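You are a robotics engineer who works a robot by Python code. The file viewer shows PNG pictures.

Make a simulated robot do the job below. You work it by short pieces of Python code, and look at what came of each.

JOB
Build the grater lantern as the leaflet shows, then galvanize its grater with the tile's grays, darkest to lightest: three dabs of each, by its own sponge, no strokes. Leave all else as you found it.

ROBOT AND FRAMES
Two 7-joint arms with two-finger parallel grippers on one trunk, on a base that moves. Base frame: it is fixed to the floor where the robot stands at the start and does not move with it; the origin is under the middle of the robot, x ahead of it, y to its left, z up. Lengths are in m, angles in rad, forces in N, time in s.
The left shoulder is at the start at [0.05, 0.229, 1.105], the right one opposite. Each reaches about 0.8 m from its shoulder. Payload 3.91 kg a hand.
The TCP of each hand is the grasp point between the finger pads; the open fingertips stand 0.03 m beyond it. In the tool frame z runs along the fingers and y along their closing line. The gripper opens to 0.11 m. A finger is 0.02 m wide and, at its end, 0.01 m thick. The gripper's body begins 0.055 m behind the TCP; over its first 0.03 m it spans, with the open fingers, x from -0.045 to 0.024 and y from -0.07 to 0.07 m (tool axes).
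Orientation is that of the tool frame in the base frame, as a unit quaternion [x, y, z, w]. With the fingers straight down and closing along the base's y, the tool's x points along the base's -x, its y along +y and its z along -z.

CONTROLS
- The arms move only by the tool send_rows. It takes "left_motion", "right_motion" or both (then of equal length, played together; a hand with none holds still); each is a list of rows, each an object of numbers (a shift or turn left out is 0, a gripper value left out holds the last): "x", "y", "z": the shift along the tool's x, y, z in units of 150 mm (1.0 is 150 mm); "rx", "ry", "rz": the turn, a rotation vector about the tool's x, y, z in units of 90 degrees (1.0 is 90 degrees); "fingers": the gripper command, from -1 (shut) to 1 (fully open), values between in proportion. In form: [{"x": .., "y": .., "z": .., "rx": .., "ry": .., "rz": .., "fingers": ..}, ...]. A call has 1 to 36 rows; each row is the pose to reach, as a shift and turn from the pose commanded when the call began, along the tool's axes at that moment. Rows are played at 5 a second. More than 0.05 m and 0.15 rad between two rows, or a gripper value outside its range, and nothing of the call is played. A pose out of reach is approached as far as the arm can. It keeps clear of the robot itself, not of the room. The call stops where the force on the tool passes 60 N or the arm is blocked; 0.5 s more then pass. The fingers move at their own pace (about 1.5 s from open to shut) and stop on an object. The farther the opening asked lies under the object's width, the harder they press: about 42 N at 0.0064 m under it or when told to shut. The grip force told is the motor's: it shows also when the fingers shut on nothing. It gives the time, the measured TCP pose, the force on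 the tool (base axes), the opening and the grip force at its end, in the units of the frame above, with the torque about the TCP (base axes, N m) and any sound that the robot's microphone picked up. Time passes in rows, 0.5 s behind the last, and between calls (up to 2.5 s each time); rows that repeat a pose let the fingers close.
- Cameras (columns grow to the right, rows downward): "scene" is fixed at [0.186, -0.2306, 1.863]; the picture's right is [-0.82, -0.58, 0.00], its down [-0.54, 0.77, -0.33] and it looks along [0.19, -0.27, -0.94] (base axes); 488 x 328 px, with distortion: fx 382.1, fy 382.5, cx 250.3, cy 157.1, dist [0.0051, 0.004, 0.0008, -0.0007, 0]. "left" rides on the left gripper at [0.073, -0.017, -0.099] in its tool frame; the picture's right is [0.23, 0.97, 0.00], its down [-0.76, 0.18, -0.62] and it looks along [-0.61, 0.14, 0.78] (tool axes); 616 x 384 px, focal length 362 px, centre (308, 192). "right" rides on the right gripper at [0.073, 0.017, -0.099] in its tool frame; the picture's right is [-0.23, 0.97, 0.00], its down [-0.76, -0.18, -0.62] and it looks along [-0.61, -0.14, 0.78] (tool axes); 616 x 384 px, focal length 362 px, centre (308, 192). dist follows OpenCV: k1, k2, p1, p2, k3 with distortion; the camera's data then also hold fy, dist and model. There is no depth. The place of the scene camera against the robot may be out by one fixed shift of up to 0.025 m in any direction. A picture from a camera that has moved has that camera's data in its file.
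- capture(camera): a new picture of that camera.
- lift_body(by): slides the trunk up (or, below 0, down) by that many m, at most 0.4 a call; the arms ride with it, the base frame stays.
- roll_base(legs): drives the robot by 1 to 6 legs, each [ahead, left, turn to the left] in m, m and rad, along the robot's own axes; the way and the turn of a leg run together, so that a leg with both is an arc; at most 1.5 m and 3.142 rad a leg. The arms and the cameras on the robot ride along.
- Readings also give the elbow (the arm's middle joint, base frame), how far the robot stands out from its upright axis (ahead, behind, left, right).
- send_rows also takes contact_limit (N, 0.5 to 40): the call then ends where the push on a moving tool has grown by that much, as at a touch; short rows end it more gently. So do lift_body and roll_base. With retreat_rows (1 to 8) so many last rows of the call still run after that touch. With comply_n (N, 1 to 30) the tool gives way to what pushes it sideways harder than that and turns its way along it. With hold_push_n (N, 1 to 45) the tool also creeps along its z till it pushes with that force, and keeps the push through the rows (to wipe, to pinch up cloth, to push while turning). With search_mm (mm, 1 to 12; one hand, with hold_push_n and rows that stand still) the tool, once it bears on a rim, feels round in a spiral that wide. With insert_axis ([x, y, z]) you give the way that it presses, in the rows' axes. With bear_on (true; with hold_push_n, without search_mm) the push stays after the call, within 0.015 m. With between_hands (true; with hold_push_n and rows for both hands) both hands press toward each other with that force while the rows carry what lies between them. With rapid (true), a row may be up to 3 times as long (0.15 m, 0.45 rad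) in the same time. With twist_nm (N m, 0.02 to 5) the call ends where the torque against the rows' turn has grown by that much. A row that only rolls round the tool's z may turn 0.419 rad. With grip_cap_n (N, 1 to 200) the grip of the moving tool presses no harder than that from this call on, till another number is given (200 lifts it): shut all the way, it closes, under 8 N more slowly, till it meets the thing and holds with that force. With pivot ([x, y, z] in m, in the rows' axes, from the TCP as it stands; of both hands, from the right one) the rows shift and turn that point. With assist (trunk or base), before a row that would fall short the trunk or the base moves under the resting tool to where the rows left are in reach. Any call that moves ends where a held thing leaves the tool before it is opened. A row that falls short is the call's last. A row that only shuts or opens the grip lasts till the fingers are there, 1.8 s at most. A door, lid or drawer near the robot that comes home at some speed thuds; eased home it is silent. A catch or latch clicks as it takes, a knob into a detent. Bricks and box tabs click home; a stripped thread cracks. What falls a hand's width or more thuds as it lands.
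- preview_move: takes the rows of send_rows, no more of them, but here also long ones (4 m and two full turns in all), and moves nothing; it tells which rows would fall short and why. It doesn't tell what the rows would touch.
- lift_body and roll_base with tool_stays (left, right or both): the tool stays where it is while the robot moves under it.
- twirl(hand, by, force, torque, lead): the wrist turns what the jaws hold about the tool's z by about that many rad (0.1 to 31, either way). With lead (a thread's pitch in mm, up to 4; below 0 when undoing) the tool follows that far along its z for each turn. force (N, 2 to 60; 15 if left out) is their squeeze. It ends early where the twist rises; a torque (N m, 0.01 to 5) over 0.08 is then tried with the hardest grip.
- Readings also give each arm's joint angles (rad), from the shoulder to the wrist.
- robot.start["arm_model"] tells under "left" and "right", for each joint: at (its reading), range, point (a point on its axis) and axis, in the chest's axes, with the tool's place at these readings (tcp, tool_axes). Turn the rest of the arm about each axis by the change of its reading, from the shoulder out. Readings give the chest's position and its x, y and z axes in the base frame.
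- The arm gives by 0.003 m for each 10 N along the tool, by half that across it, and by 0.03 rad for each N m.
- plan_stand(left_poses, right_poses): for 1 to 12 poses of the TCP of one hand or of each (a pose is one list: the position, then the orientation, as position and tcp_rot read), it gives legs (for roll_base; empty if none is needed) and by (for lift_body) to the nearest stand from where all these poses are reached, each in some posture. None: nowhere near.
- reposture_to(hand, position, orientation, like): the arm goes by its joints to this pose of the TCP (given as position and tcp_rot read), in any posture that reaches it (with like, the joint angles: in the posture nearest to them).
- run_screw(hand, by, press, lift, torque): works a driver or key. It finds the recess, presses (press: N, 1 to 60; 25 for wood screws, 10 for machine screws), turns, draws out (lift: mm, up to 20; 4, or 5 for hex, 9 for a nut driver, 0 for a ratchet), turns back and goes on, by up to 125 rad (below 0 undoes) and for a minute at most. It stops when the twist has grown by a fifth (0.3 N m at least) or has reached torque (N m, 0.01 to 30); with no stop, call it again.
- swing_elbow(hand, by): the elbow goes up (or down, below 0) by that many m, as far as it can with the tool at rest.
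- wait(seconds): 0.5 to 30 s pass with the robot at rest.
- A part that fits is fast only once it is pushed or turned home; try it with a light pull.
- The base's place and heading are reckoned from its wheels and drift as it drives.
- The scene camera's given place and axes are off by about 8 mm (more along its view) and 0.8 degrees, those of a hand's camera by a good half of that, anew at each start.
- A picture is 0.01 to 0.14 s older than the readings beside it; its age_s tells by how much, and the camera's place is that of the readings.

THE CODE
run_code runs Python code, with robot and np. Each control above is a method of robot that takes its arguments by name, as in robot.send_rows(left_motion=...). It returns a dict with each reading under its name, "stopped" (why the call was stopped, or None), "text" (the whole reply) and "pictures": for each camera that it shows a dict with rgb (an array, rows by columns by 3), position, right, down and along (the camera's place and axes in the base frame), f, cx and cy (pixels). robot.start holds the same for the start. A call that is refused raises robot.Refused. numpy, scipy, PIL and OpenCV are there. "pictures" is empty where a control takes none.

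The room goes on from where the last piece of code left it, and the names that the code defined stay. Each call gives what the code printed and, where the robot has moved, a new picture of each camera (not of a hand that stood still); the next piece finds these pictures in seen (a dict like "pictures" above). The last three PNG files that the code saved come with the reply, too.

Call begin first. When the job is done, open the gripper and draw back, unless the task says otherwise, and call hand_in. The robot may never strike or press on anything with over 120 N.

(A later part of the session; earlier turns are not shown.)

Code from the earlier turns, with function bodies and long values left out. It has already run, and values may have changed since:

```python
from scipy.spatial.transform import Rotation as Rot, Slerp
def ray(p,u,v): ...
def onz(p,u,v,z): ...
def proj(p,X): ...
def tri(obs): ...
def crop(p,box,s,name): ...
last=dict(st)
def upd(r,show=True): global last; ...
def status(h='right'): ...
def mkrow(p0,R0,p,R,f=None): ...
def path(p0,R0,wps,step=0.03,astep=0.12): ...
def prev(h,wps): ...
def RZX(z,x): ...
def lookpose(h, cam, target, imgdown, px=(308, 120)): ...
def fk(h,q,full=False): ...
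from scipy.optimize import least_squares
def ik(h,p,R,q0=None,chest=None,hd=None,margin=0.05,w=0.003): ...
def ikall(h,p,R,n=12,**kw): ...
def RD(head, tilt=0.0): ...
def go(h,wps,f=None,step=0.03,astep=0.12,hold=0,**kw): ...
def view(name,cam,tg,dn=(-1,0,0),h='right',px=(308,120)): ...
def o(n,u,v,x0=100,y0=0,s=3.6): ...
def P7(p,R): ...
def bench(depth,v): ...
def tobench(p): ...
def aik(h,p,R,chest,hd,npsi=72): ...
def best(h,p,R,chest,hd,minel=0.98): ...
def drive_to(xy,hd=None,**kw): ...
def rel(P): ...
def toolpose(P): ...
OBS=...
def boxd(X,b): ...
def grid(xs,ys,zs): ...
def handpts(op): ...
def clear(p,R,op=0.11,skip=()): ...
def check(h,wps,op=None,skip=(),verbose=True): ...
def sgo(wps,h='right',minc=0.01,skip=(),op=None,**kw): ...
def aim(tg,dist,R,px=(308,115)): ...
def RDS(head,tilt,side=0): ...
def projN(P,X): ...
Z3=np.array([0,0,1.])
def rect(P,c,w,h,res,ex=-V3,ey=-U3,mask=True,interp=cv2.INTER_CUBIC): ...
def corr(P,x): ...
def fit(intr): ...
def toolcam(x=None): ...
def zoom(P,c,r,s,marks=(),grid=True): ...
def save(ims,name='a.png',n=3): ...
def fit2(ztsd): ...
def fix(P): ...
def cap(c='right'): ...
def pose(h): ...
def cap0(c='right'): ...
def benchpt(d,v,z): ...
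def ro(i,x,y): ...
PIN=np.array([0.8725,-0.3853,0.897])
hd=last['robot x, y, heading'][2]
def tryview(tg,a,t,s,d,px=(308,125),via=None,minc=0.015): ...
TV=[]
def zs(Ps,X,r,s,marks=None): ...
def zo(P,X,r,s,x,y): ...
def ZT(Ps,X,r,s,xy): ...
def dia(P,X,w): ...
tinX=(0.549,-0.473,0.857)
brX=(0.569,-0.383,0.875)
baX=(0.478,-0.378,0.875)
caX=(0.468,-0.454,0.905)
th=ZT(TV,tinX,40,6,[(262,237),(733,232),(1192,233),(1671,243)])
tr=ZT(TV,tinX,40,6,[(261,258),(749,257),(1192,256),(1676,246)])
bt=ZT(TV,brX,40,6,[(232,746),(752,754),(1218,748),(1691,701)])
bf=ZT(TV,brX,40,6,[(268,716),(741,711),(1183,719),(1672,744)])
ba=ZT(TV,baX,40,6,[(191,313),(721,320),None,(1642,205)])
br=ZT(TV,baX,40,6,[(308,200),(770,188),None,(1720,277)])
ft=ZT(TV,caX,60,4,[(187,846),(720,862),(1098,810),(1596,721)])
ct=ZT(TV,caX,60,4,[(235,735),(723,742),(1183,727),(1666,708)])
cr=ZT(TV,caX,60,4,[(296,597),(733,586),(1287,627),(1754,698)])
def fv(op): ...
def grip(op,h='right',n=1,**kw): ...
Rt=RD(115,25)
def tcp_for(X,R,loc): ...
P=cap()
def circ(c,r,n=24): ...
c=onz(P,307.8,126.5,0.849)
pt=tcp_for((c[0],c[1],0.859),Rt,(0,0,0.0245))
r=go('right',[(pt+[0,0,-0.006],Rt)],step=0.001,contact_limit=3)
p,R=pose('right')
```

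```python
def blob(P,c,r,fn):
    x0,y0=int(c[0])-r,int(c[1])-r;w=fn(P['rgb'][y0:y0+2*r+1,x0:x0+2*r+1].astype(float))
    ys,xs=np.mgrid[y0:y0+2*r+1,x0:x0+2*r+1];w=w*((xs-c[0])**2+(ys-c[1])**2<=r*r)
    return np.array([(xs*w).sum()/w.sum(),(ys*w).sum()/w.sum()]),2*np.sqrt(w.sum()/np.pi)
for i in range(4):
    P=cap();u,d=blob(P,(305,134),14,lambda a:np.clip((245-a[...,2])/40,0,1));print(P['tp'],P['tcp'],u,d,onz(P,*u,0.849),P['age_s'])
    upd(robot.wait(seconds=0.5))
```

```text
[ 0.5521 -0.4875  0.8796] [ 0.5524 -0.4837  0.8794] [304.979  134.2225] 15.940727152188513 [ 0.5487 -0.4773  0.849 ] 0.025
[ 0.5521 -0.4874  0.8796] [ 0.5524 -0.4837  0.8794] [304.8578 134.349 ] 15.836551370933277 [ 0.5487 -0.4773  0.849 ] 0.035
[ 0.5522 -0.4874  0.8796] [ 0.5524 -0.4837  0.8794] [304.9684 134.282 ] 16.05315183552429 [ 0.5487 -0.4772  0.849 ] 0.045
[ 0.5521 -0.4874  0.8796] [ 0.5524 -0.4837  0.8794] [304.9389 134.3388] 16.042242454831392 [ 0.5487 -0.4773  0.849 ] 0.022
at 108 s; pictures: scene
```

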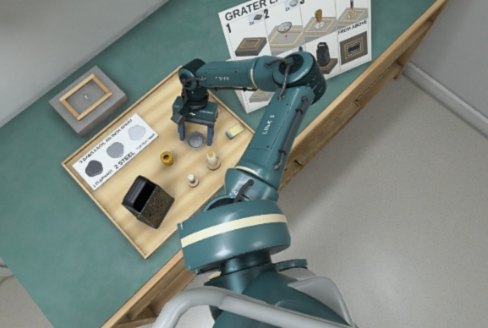

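```python
def meas(h='right'):
    p1,R1=np.array(last[h+'_position'],float),Rot.from_quat(last[h+'_tcp_rot'])
    if h!='right': return p1,R1
    p2,R2=toolpose(cap0(h));return (p1+p2)/2,R1*Rot.from_rotvec((R1.inv()*R2).as_rotvec()/2)
CMD={}
def sync(h='right'): CMD[h]=meas(h)
def pose(h): return CMD[h]
sync('right');sync('left')
def after(h,tgt,r,gain):
    pm,Rm=meas(h)
    if r.get('stopped') or np.linalg.norm(pm-tgt[0])>0.006 or (Rm.inv()*tgt[1]).magnitude()>0.03:
        if not r.get('stopped'): print('resync',pm-tgt[0],(tgt[1].inv()*Rm).as_rotvec())
        CMD[h]=(pm,Rm)
    else: CMD[h]=(tgt[0]+gain*(pm-tgt[0]),tgt[1]*Rot.from_rotvec(gain*(tgt[1].inv()*Rm).as_rotvec()))
def go(h,wps,f=None,step=0.03,astep=0.12,hold=0,gain=None,**kw):
    p0,R0=pose(h); P=path(p0,R0,wps,step,astep); P+= [P[-1]]*hold
    r=None
    if gain is None: gain=0.3 if max(np.linalg.norm(p-p0) for p,R in P)>0.08 else 0
    while P:
        p0,R0=pose(h); n=0
        while n<min(36,len(P)) and (R0.inv()*P[n][1]).magnitude()<2.4: n+=1
        c,P=P[:n],P[n:]
        r=upd(robot.send_rows(**{h+'_motion':[mkrow(p0,R0,p,R,f) for p,R in c]},**kw))
        after(h,c[-1],r,gain)
        if r.get('stopped'): break
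    return r
def mv(d,h='right',**kw):
    p,R=pose(h);return go(h,[(p+np.array(d),R)],**kw)
def status(h='right'):
    p,R=meas(h)
    print(h,'p',p,'cmd',pose(h)[0],'z',R.as_matrix()[:,2],'F',last[h+'_wrist_force'],'T',last[h+'_torque'],'open',last[h+'_opening'],'grip',last[h+'_grasp_force'],'t',last['time'],'el',last[h+'_elbow'])
def intool(P,X): return P['tR'].inv().apply(np.array(X)-P['tp'])
loc=intool(P,onz(P,*u,0.849)+[0,0,0.010]);print('rim centre in tool',loc)
R=pose('right')[1];d=R.apply([loc[0],loc[1],0]);hx=R.apply([1,0,0]);hx[2]=0;hx/=np.linalg.norm(hx)
d=R.apply([0,loc[1],0])+hx*(loc[0]+0.0013*np.sin(np.radians(25))*-1)/np.cos(np.radians(25))+[0,0,0.0013];print(d)
mv(d,hold=1);P=cap();u,dd=blob(P,(305,134),16,lambda a:np.clip((245-a[...,2])/40,0,1));print(intool(P,onz(P,*u,P['tp'][2]-0.0318)+[0,0,0.01]))
grip(0,grip_cap_n=12,n=2);status()
P=cap();crop(P,(200,50,420,230),5,'a.png')
```

```text
rim centre in tool [0.001  0.0011 0.0231]
[0.0008 0.001  0.0013]
[-0.0006  0.0003  0.0237]
open 0.0507 grip 10.8
right p [ 0.5524 -0.4849  0.8803] cmd [ 0.5531 -0.4845  0.8808] z [-0.1759  0.382  -0.9073] F [-0.8, 0.5, -0.9] T [0.03, 0.0, -0.02] open 0.0507 grip 10.8 t 110.2 el [0.3377, -0.605, 1.2092]
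at 110 s; pictures: scene, right, a.png
```

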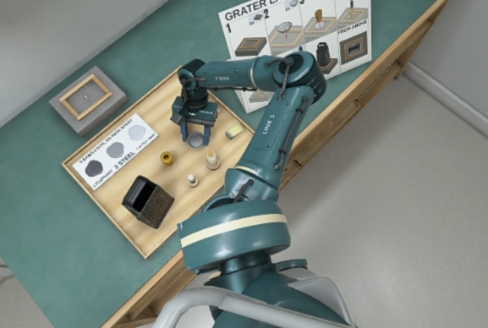

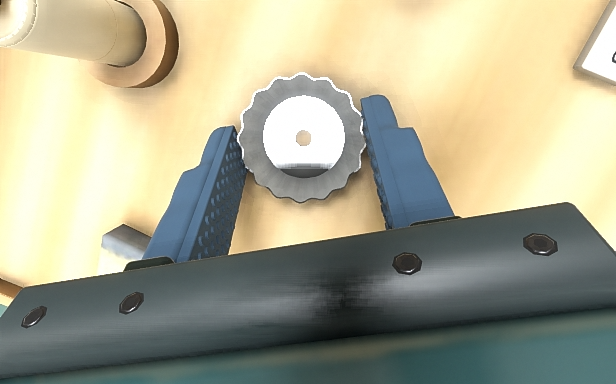

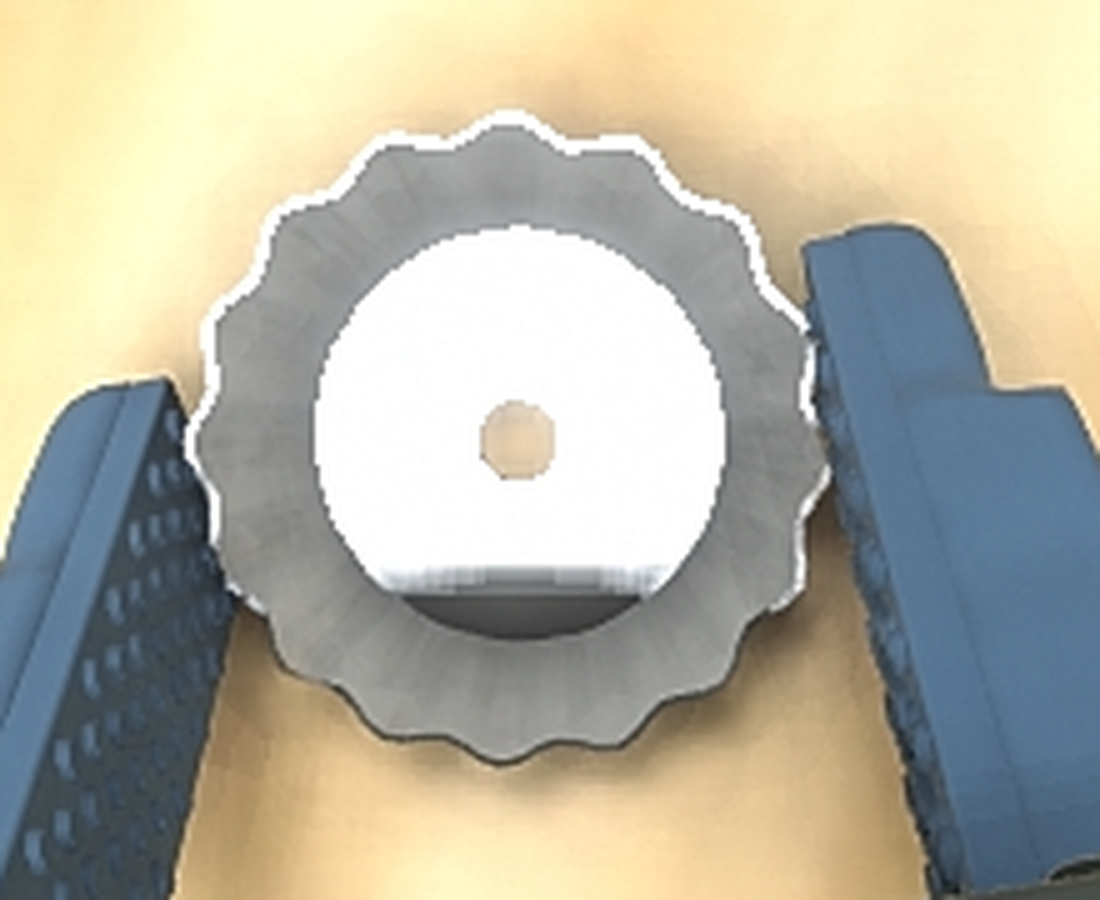

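```python
holefn=lambda a:np.clip((245-a[...,2])/40,0,1)
u0,_=blob(P,(303,138),14,holefn);HOLE=intool(P,onz(P,*u0,P['tp'][2]-0.0318));print(u0,HOLE)
mv((0,0,0.02),step=0.007);P=cap();print(blob(P,(303,138),14,holefn))
del OBS['tin']
mv((0,0,0.08))
Rp=RD(-8,25)
sgo([((0.68,-0.42,1.02),RD(50,22)),((0.80,-0.39,1.0),Rp),(tcp_for(PIN+[0,0,0.03],Rp,HOLE),Rp)],minc=0.012,step=0.025,astep=0.1)
upd(robot.wait(seconds=0.5));status();print(last['right_joint angles'])
P=cap();crop(P,(200,50,420,230),5,'a.png')
```

```text
[303.0771 137.6962] [-0.0049 -0.0001  0.0328]
(array([303.0808, 137.6919]), np.float64(15.877702285203682))
STOPPED: stopped in row 27 (right hand): the held thing left the tool; the commanded pose is now the measured one
right p [ 0.8624 -0.3832  0.959 ] cmd [ 0.8624 -0.3834  0.9591] z [ 0.418  -0.0544 -0.9068] F [-1.3, -0.2, 0.6] T [-0.04, -0.02, 0.0] open 0.0298 grip 0.1 t 119.2 el [0.5201, -0.4856, 1.2263]
[0.941, 1.59, -1.309, 1.176, -1.721, 0.894, 0.757]
at 119 s; pictures: scene, right, a.png
```

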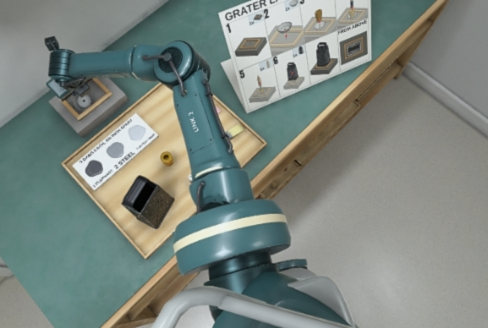

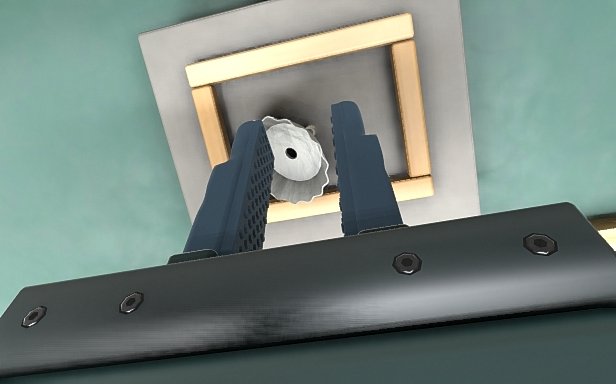

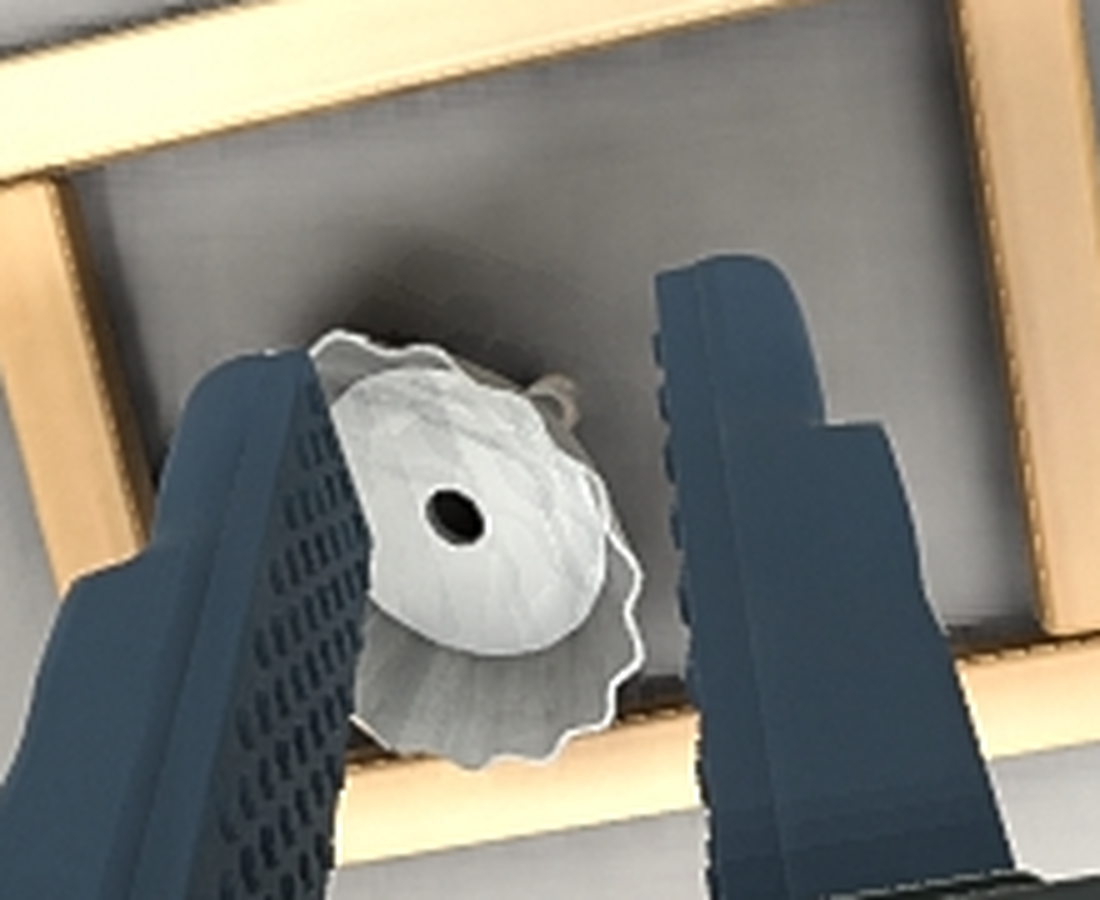

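```python
print([k for k in last.keys()])
grip(0.11)
TV2=[]
tg=(0.862,-0.372,0.89)
for a,t,s,d in [(-8,30,0,0.19),(35,45,0,0.19),(-8,62,0,0.2),(-50,40,0,0.19),(-8,12,0,0.2)]:
    try: TV2.append(tryview(tg,a,t,s,d,minc=0.015))
    except RuntimeError as e: print(e)
save(zs(TV2,tg,75,4),n=3)
```

```text
['stopped', 'text', 'time', 'left_position', 'left_tcp_rot', 'left_wrist_force', 'left_torque', 'left_opening', 'left_grasp_force', 'left_joint angles', 'left_elbow', 'right_position', 'right_tcp_rot', 'right_wrist_force', 'right_torque', 'right_opening', 'right_grasp_force', 'right_joint angles', 'right_elbow', 'trunk travel left (down, up)', 'robot x, y, heading', 'stands out', 'chest position', 'chest axes', 'pictures', 'arm_model', "right joints allow a turn about the tool's z of", 'taken', 'right hand out of reach, approached as far as the arm can', 'left_mean force', 'right_mean force', 'stopped in row 13 (right hand)', 'stopped in row 27 (right hand)']
open 0.1099 grip 0.0
[ 0.8397 -0.3722  0.9565] [0.5072, -0.4954, 1.2416] [0.897, 1.672, -1.34, 1.391, -1.904, 0.812, 1.016]
[ 0.8324 -0.3968  0.9485] [0.4657, -0.5342, 1.2314] [1.414, 1.827, -1.99, 1.311, -0.702, 0.332, -0.84]
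[ 0.8024 -0.368   0.9429] [0.5111, -0.4864, 1.2662] [0.115, 1.74, -1.005, 1.756, 0.019, -0.915, -0.778]
[ 0.8381 -0.3487  0.9517] [0.5342, -0.444, 1.1598] [0.469, 1.33, -0.634, 1.286, 0.698, -1.459, -1.386]
[ 0.8636 -0.3766  0.9696] [0.533, -0.4495, 1.1828] [0.525, 1.391, -0.513, 0.911, 1.333, -1.304, -2.646]
at 133 s; pictures: scene, right, a.png
```

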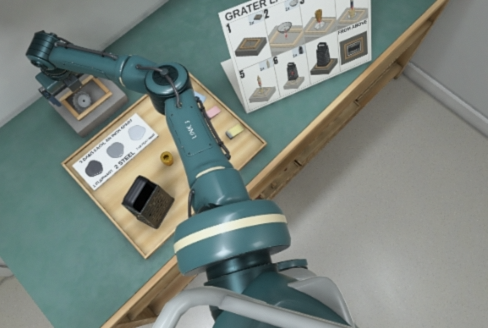

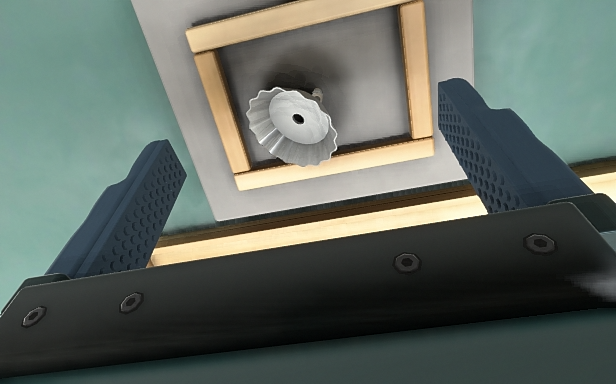

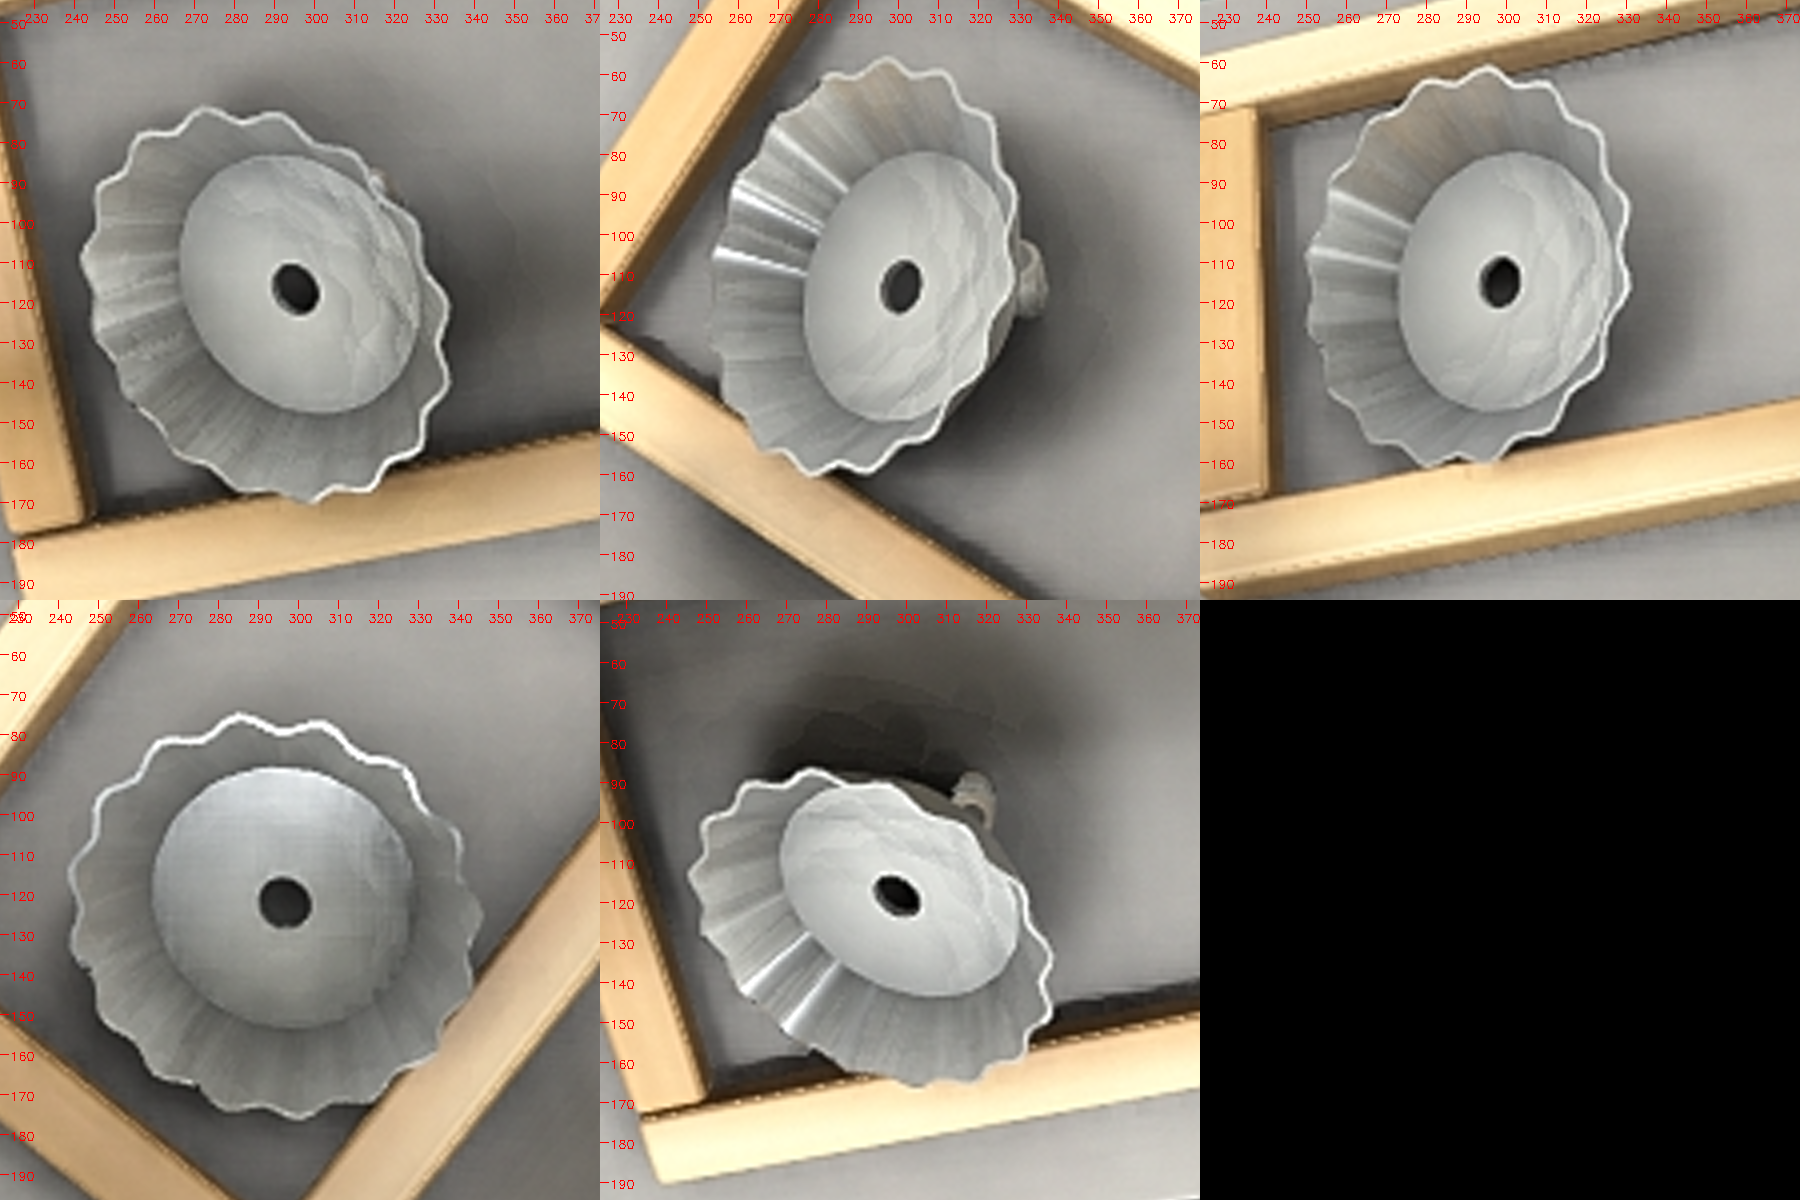

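```python
h_=ZT(TV2,tg,75,4,[(296,289),(901,286),(1500,281),(286,903),(897,896)]);print(h_)
# floor outline and rim lobe points
floorpts={0:[(180,260),(205,185),(280,155),(360,195),(418,300),(400,380),(330,413),(250,385),(198,320)],
1:[(803,310),(830,215),(880,163),(930,151),(990,195),(880,421),(830,395),(940,395)],
2:[(1399,290),(1420,210),(1470,163),(1530,151),(1590,195),(1611,260),(1570,372),(1490,411),(1425,375)],
3:[(153,890),(185,810),(280,767),(370,800),(413,895),(380,995),(290,1029),(195,990)],
4:[(780,860),(805,803),(835,925+30),(930,997),(1000,970),(1019,925),(797,915)]}
rimpts={0:[(205,107),(140,130),(94,180),(80,250),(92,320),(315,502),(375,490),(425,448),(450,383),(451,305),(275,113)],
1:[(887,56),(826,76),(772,128),(734,193),(714,258),(812,477),(872,473),(935,437),(948,70),(994,118),(1018,190)],
2:[(1490,65),(1423,76),(1368,117),(1327,183),(1308,258),(1308,325),(1330,395),(1375,445),(1430,467),(1553,82),(1602,133),(1630,208),(1631,290)],
3:[(240,712),(160,737),(100,800),(68,875),(72,955),(323,718),(405,760),(463,832),(484,915),(297,1120),(215,1105)],
4:[(812,767),(750,783),(704,823),(689,877),(1053,972),(1053,1022),(1025,1062),(980,1083),(917,1088)]}
def tinres(v):
    c=v[:3];n=np.array([v[3],v[4],1]);n/=np.linalg.norm(n);r=[]
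    for D,off,rad in ((floorpts,0,v[5]),(rimpts,v[6],v[7])):
        for i,L in D.items():
            for q in L:
                oo,d=ray(*zo(TV2[i],tg,75,4,*q));cc=c+off*n;X=oo+d*((cc-oo)@n)/(d@n);r.append(np.linalg.norm(X-cc)-rad)
    return np.array(r)*1000
s=least_squares(tinres,np.r_[h_[0],-0.3,0.5,0.0175,0.012,0.026],loss='soft_l1',f_scale=0.5,x_scale=[.001]*3+[.1,.1]+[.001]*3);print(s.x,tinres(s.x).std())
tc_=s.x[:3];tn=np.array([s.x[3],s.x[4],1]);tn/=np.linalg.norm(tn);TH=s.x[6];print(tn,np.degrees(np.arccos(tn[2])),np.degrees(np.arctan2(tn[1],tn[0])))
```

```text
(array([ 0.8638, -0.3717,  0.8917]), [0.0003, 0.0004, 0.0007, 0.0007, 0.0001])
[ 0.8637 -0.3716  0.8922 -0.2952  0.5283  0.0173  0.0095  0.0261] 0.4893517411304702
[-0.2525  0.452   0.8555] 31.182287659636536 119.19391066058127
at 133 s; pictures: none, as the robot has not moved
```

```python
rimc=tc_+TH*tn;print(rimc)
Rg=RD(-61,42);pg=tcp_for(rimc,Rg,(-0.0035,0,0.0222));print(pg,(pg+Rg.apply([-0.01,0,0.03]))[2])
for hh,t in ((-61,42),(-61,11),(-40,11),(-20,11)): print(hh,t,best('right',pg,RD(hh,t),last['chest position'],hd,1.1))
grip(0.064,grip_cap_n=4)
sgo([((0.845,-0.36,0.975),RD(-40,30)),(pg+[0,0,0.022],Rg)],minc=0.012)
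upd(robot.wait(seconds=0.5));status();print(last['right_joint angles'])
def circn(c,n,r,k=24):
    a=np.cross(n,[0,0,1.]) if abs(n[2])<0.999 else np.array([1.,0,0]);a=a-n*(a@n);a/=np.linalg.norm(a);b=np.cross(n,a)
    return np.array([c+r*(np.cos(t)*a+np.sin(t)*b) for t in np.linspace(0,2*np.pi,k,endpoint=False)])
P=cap();save([zoom(P,projN(P,tc_),90,5,projN(P,np.vstack([circn(tc_,tn,0.0173),circn(rimc,tn,0.0261),[tc_]])))])
```

```text
[ 0.8613 -0.3673  0.9003]
[ 0.8554 -0.3566  0.9192] 0.8901809431692106
-61 42 0.6969070185591115
-61 11 0.6862240200630274
-40 11 0.7856995690579458
-20 11 0.8365358404314538
open 0.0639 grip 0.0
right p [ 0.8546 -0.3567  0.9404] cmd [ 0.8554 -0.3566  0.9412] z [ 0.3232 -0.5889 -0.7407] F [-0.7, 0.3, 0.3] T [0.04, 0.01, 0.06] open 0.0639 grip 0.0 t 139.6 el [0.5426, -0.4025, 1.1307]
[0.623, 1.168, -0.642, 1.038, 0.548, -1.552, -1.379]
at 140 s; pictures: scene, right, a.png
```

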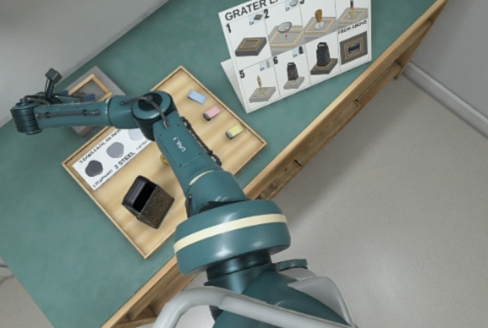

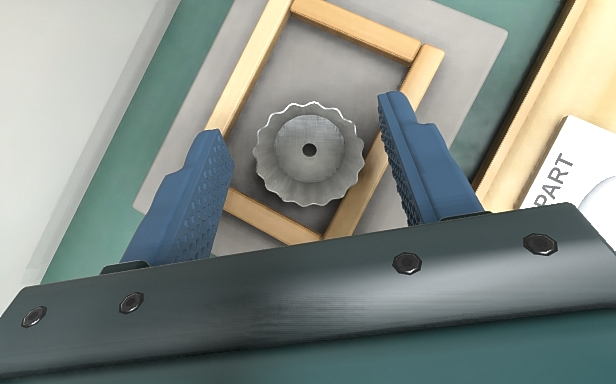

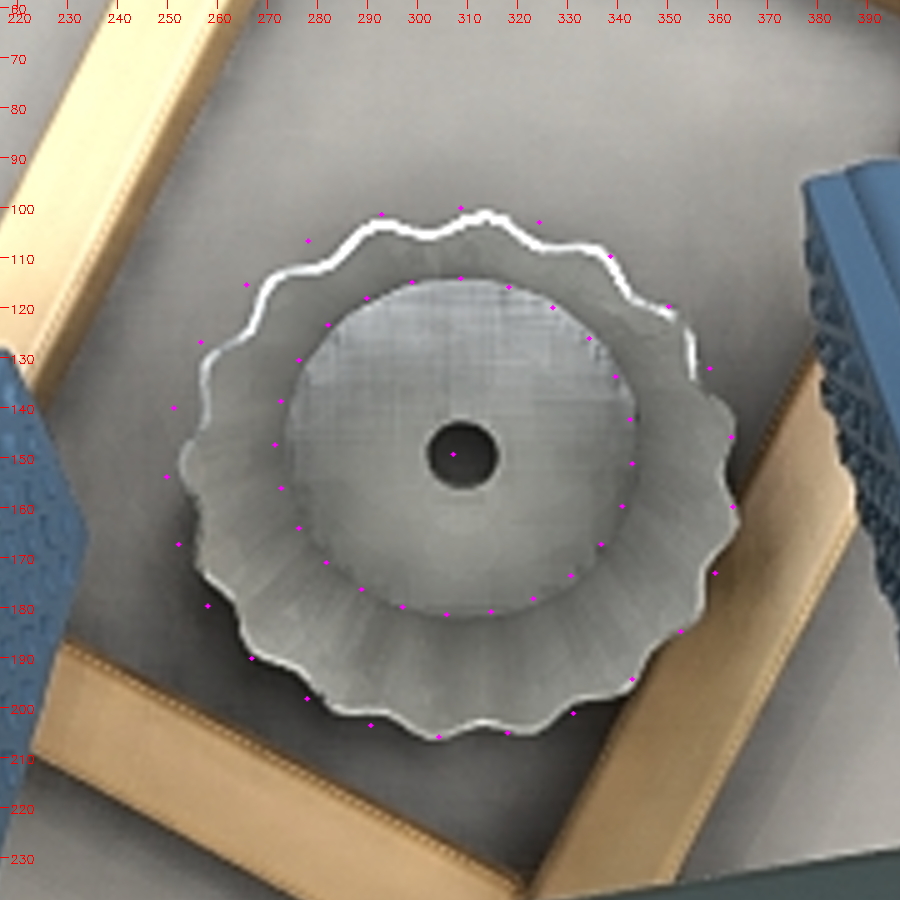

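```python
def onplane(P,u,v,c,n):
    oo,d=ray(P,u,v);return oo+d*((c-oo)@n)/(d@n)
hc=onplane(P,309,149.5,tc_,tn);rc=hc+TH*tn
L=[intool(P,onplane(P,u,v,rc,tn))-intool(P,rc) for u,v in [(252.5,151),(258,173),(363,142),(355,122)]]
print(np.array(L),[np.degrees(np.arctan(l[0]/l[1])) for l in L]);ang=np.mean([np.arctan(l[0]/l[1]) for l in L]);print(np.degrees(ang),intool(P,rc))
p0,R0=pose('right');rc_c=p0+R0.apply(intool(P,rc));n_c=R0.apply(P['tR'].inv().apply(tn))
Rg2=Rot.from_rotvec(n_c*ang)*R0
print('y new in tool',R0.inv().apply(Rg2.apply([0,1,0])),'n in tool',Rg2.inv().apply(n_c))
pg=tcp_for(rc_c,Rg2,(-0.003,0,0.0218));print(pg,[(pg+Rg2.apply([-0.01,y,0.03])) for y in (-.04,-.03,.03,.04)])
def armclear(h='right'):
    q=np.array(last[h+'_joint angles']);_,_,J=fk(h,q,True);C=Rot.from_euler('z',last['robot x, y, heading'][2]);ch=np.array(last['chest position'])
    a,b,c=[C.apply(J[i][0])+ch for i in (1,3,5)]
    X=np.vstack([np.linspace(a,b,12),np.linspace(b,c,12)])
    return min((round(float(boxd(X,bb).min())-0.055,3),k) for k,bb in OBS.items())
print(armclear())
```

```text
[[ 0.0079 -0.0245  0.0015]
 [-0.0031 -0.0251 -0.0007]
 [ 0.0021  0.0256  0.0005]
 [ 0.0117  0.0236  0.0024]] [np.float64(-17.96421962941214), np.float64(7.01063501608084), np.float64(4.622445358835285), np.float64(26.42031744757172)]
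5.022294548268927 [-0.018  -0.0008  0.0376]
y new in tool [0.0859 0.9962 0.0168] n in tool [ 0.1916  0.0037 -0.9815]
[ 0.8557 -0.3557  0.9194] [array([ 0.8949, -0.345 ,  0.8887]), array([ 0.8866, -0.3505,  0.8891]), array([ 0.8365, -0.3834,  0.8918]), array([ 0.8281, -0.3889,  0.8923])]
(0.056, 'grater')
at 140 s; pictures: none, as the robot has not moved
```

```python
grip(0.060)
go('right',[(pg+[0,0,0.02],Rg2)]);
r=go('right',[(pg,Rg2)],step=0.003,contact_limit=2.5);status()
P=cap();save([zoom(P,(305,150),100,5,projN(P,np.vstack([circn(tc_,tn,0.0173),circn(rimc,tn,0.0261),[tc_]])))])
darkfn=lambda a:np.clip((110-a.mean(2))/50,0,1)
u,dd=blob(P,projN(P,tc_),14,darkfn);hc=onplane(P,*u,tc_,tn);print(u,dd,intool(P,hc),intool(P,hc+TH*tn))
```

```text
open 0.0601 grip 0.1
right p [ 0.8559 -0.357   0.9186] cmd [ 0.8557 -0.3557  0.9194] z [ 0.3415 -0.5783 -0.741 ] F [-0.3, 0.6, 0.6] T [0.02, 0.0, 0.01] open 0.0601 grip 0.1 t 142.8 el [0.5393, -0.4028, 1.1249]
[302.7917 142.9187] 15.621158820020675 [-0.0059 -0.0005  0.0303] [-0.0041 -0.0005  0.0209]
at 143 s; pictures: scene, right, a.png
```

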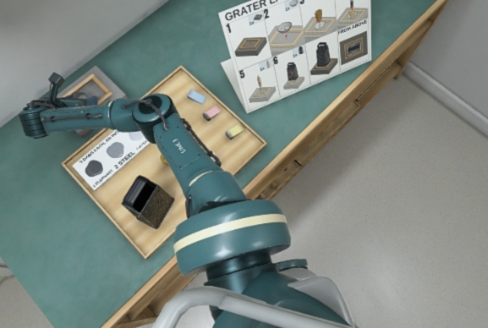

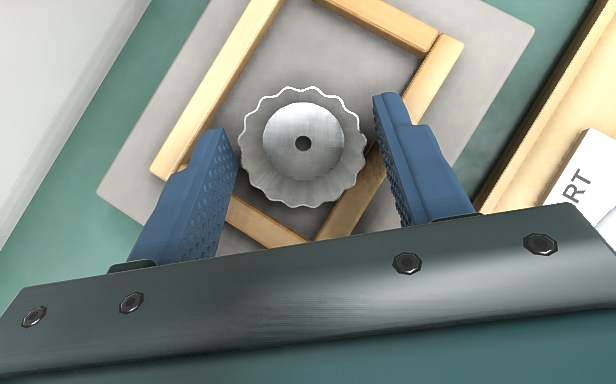

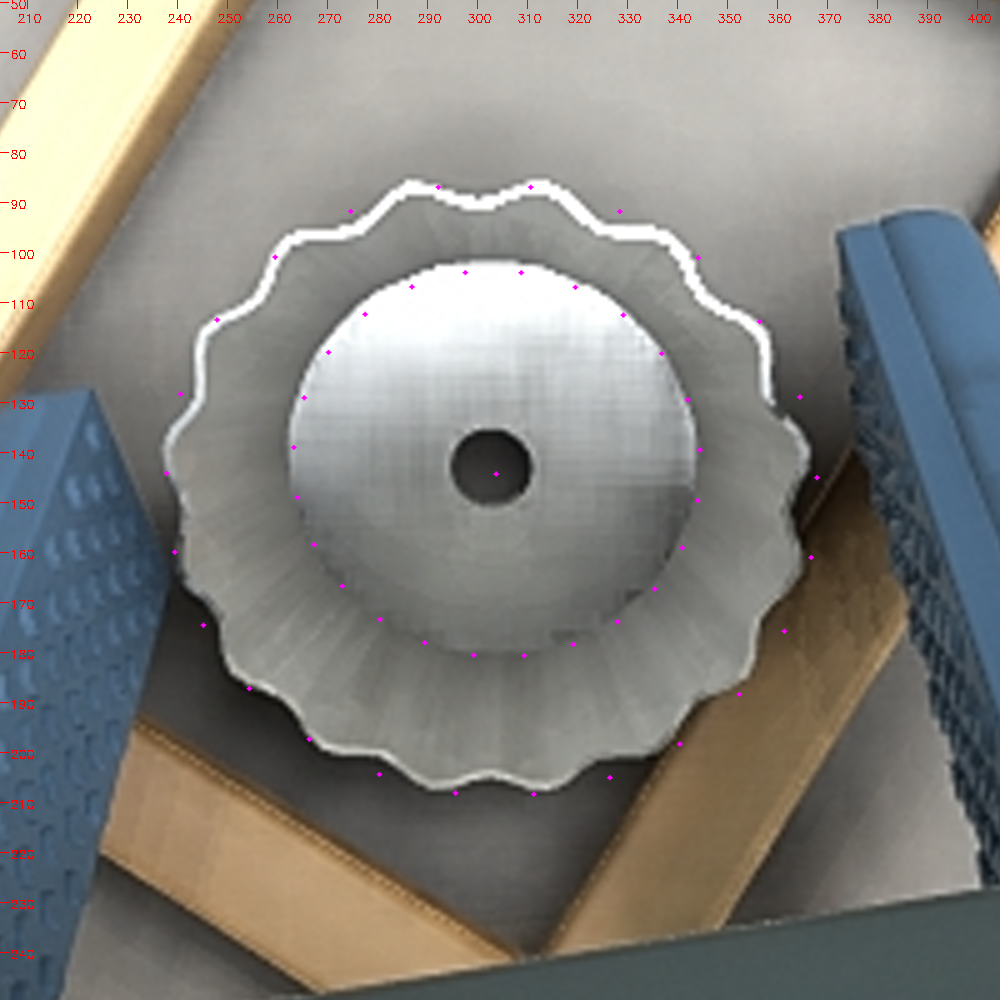

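```python
R0=pose('right')[1]
mv(R0.apply([-0.0013,-0.0004,0]),contact_limit=2.5)
grip(0,grip_cap_n=4,n=1)
P1=cap();u,dd=blob(P1,(303,141),14,darkfn);hc=onplane(P1,*u,tc_,tn);HOLE=intool(P1,hc);NT=P1['tR'].inv().apply(tn);print(u,dd,HOLE,NT)
mv((0,0,0.012),step=0.006);P2=cap()
Rp=RD(-25,11);Rp=Rot.align_vectors([Z3],[Rp.apply(NT)])[0]*Rp
p0,R0=pose('right');h0=p0+R0.apply(HOLE);sl=Slerp([0,1],Rot.concatenate([R0,Rp]))
W=[(tcp_for(h0+(PIN+[0,0,0.007]-h0)*t+[0,0,0.004*np.sin(np.pi*t)],sl(t),HOLE),sl(t)) for t in np.linspace(0,1,9)[1:]]
if last['right_opening']>0.045:
    go('right',W,astep=0.13)
P3=cap();status();print(last['right_joint angles'],armclear())
save([zoom(P,(303,141),75,4,[u,projN(P,PIN)]) for P in (P1,P2,P3)])
```

```text
STOPPED: stopped in row 1 (right hand): the force on the tool changed by as much as was asked; the commanded pose now lies on the row's line, as far along as the tool got
open 0.0516 grip 5.2
[302.5397 138.5249] 15.724602366596383 [-0.0036 -0.      0.0298] [ 0.1934  0.0056 -0.9811]
right p [ 0.8695 -0.3837  0.9338] cmd [ 0.8705 -0.3842  0.934 ] z [ 0.1693 -0.0844 -0.9819] F [0.5, 0.4, 0.3] T [0.03, 0.0, 0.0] open 0.0516 grip 5.5 t 148.0 el [0.5439, -0.4226, 1.1519]
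[0.618, 1.25, -0.478, 0.733, 1.148, -1.342, -2.442] (0.097, 'grater')
at 148 s; pictures: scene, right, a.png
```

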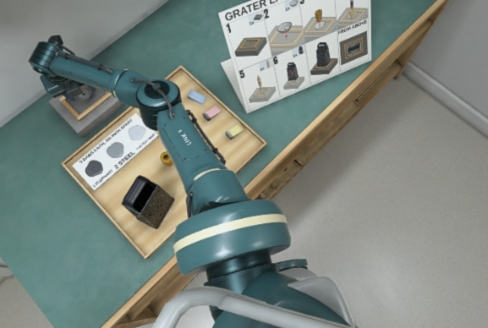

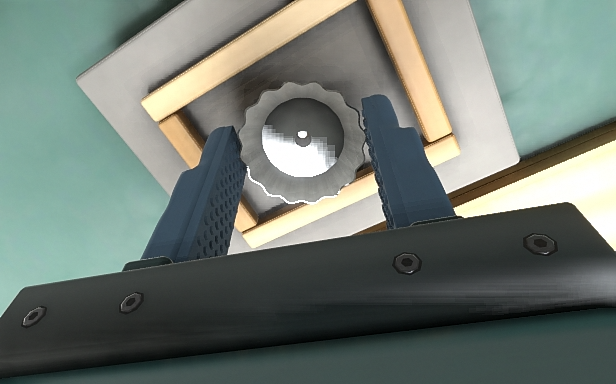

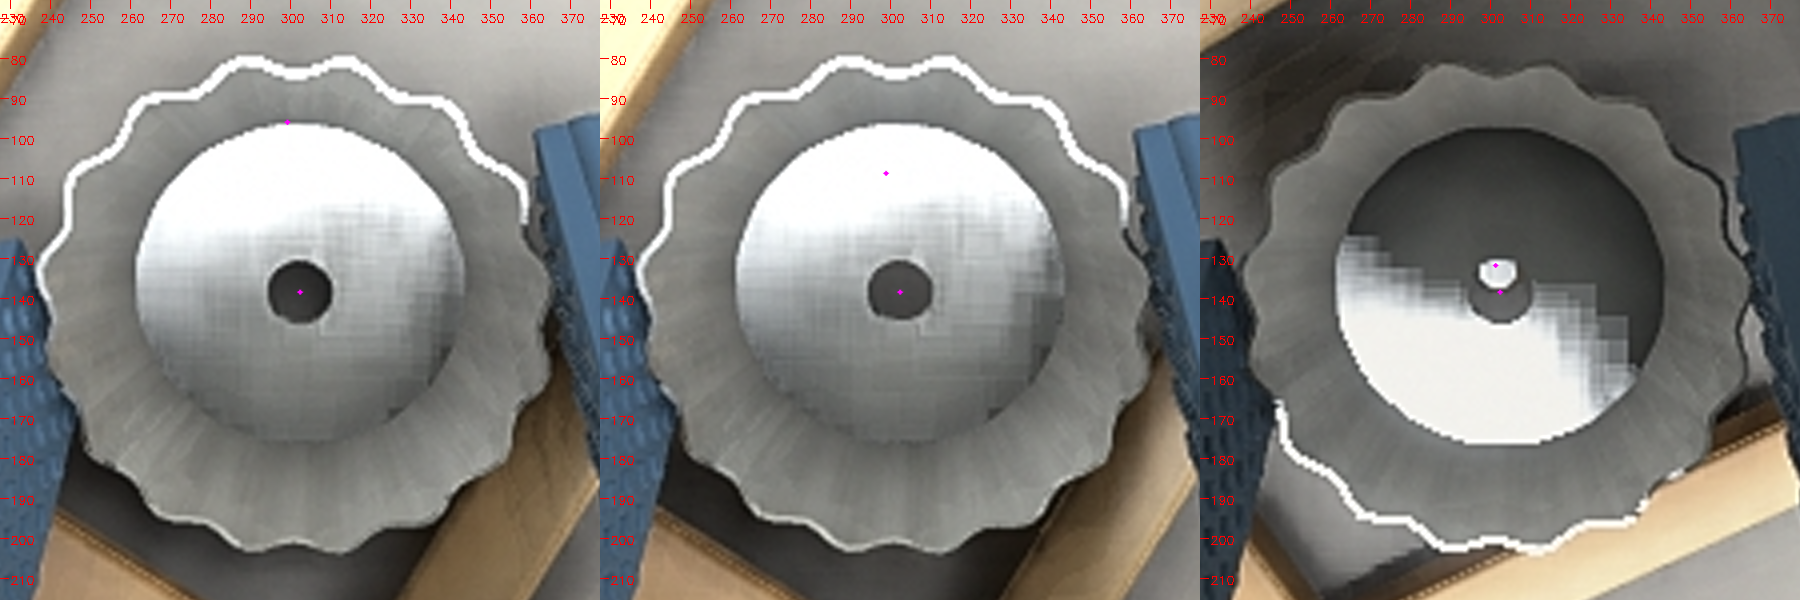

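```python
def inworld(P,loc): return P['tp']+P['tR'].apply(loc)
P=P3;pw=onz(P,302.0,133.2,0.897);hw=inworld(P,HOLE);print(pw,hw,pw-hw)
d=pw-hw;mv((d[0],d[1],-0.0035),step=0.004);P4=cap()
mv((0,0,-0.007),step=0.0015,contact_limit=2);P5=cap();status()
save([zoom(P,(303,141),30,10,[u,projN(P,PIN)]) for P in (P3,P4,P5)])
```

```text
[ 0.8719 -0.3851  0.897 ] [ 0.8713 -0.3854  0.9031] [ 0.0005  0.0003 -0.0061]
right p [ 0.8701 -0.3837  0.9238] cmd [ 0.871  -0.3839  0.9235] z [ 0.1704 -0.0874 -0.9815] F [-0.7, 0.1, -0.2] T [-0.04, 0.0, -0.02] open 0.0516 grip 5.5 t 149.8 el [0.5451, -0.4176, 1.1478]
at 150 s; pictures: scene, right, a.png
```

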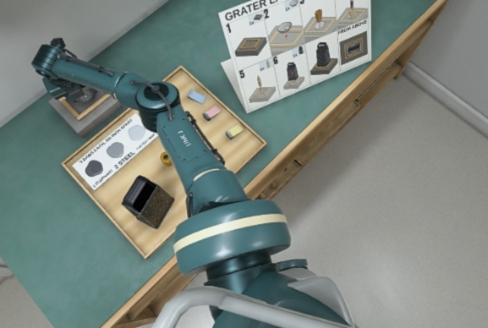

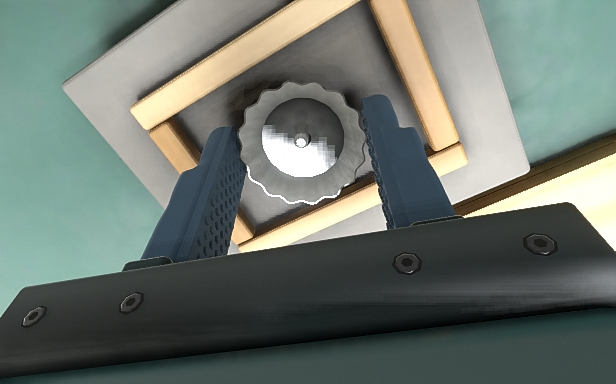

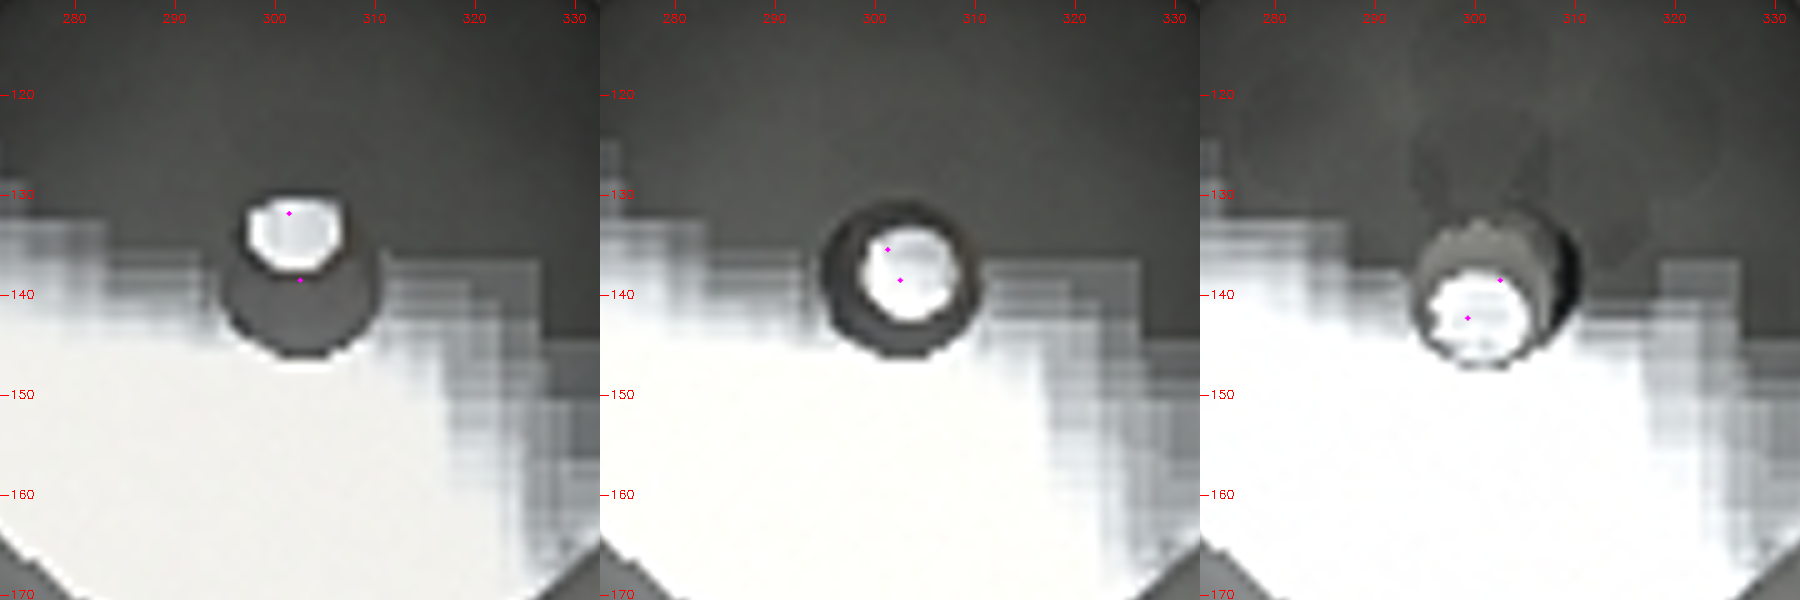

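```python
r=mv((0,0,-0.014),step=0.0015,contact_limit=2);status();P=cap();print('hole z',inworld(P,HOLE),'corner',inworld(P,[-0.01,0,0.03]))
grip(0.059);mv((0,0,0.04),step=0.01);grip(0.11)
Q=cap();save([zoom(P,(303,141),75,5),zoom(Q,projN(Q,PIN),75,5,projN(Q,circn(np.r_[PIN[:2],0.882],Z3,0.0173)))])
```

```text
STOPPED: stopped in row 8 (right hand): the force on the tool changed by as much as was asked; the commanded pose now lies on the row's line, as far along as the tool got
right p [ 0.8691 -0.3836  0.9146] cmd [ 0.8691 -0.3836  0.9146] z [ 0.1688 -0.0879 -0.9817] F [0.1, 0.2, 0.2] T [-0.03, -0.01, 0.01] open 0.0516 grip 5.6 t 152.0 el [0.5399, -0.4143, 1.144]
hole z [ 0.8715 -0.3851  0.8843] corner [ 0.8658 -0.3825  0.8829]
open 0.0595 grip 0.0
open 0.1096 grip 0.0
at 155 s; pictures: scene, right, a.png
```

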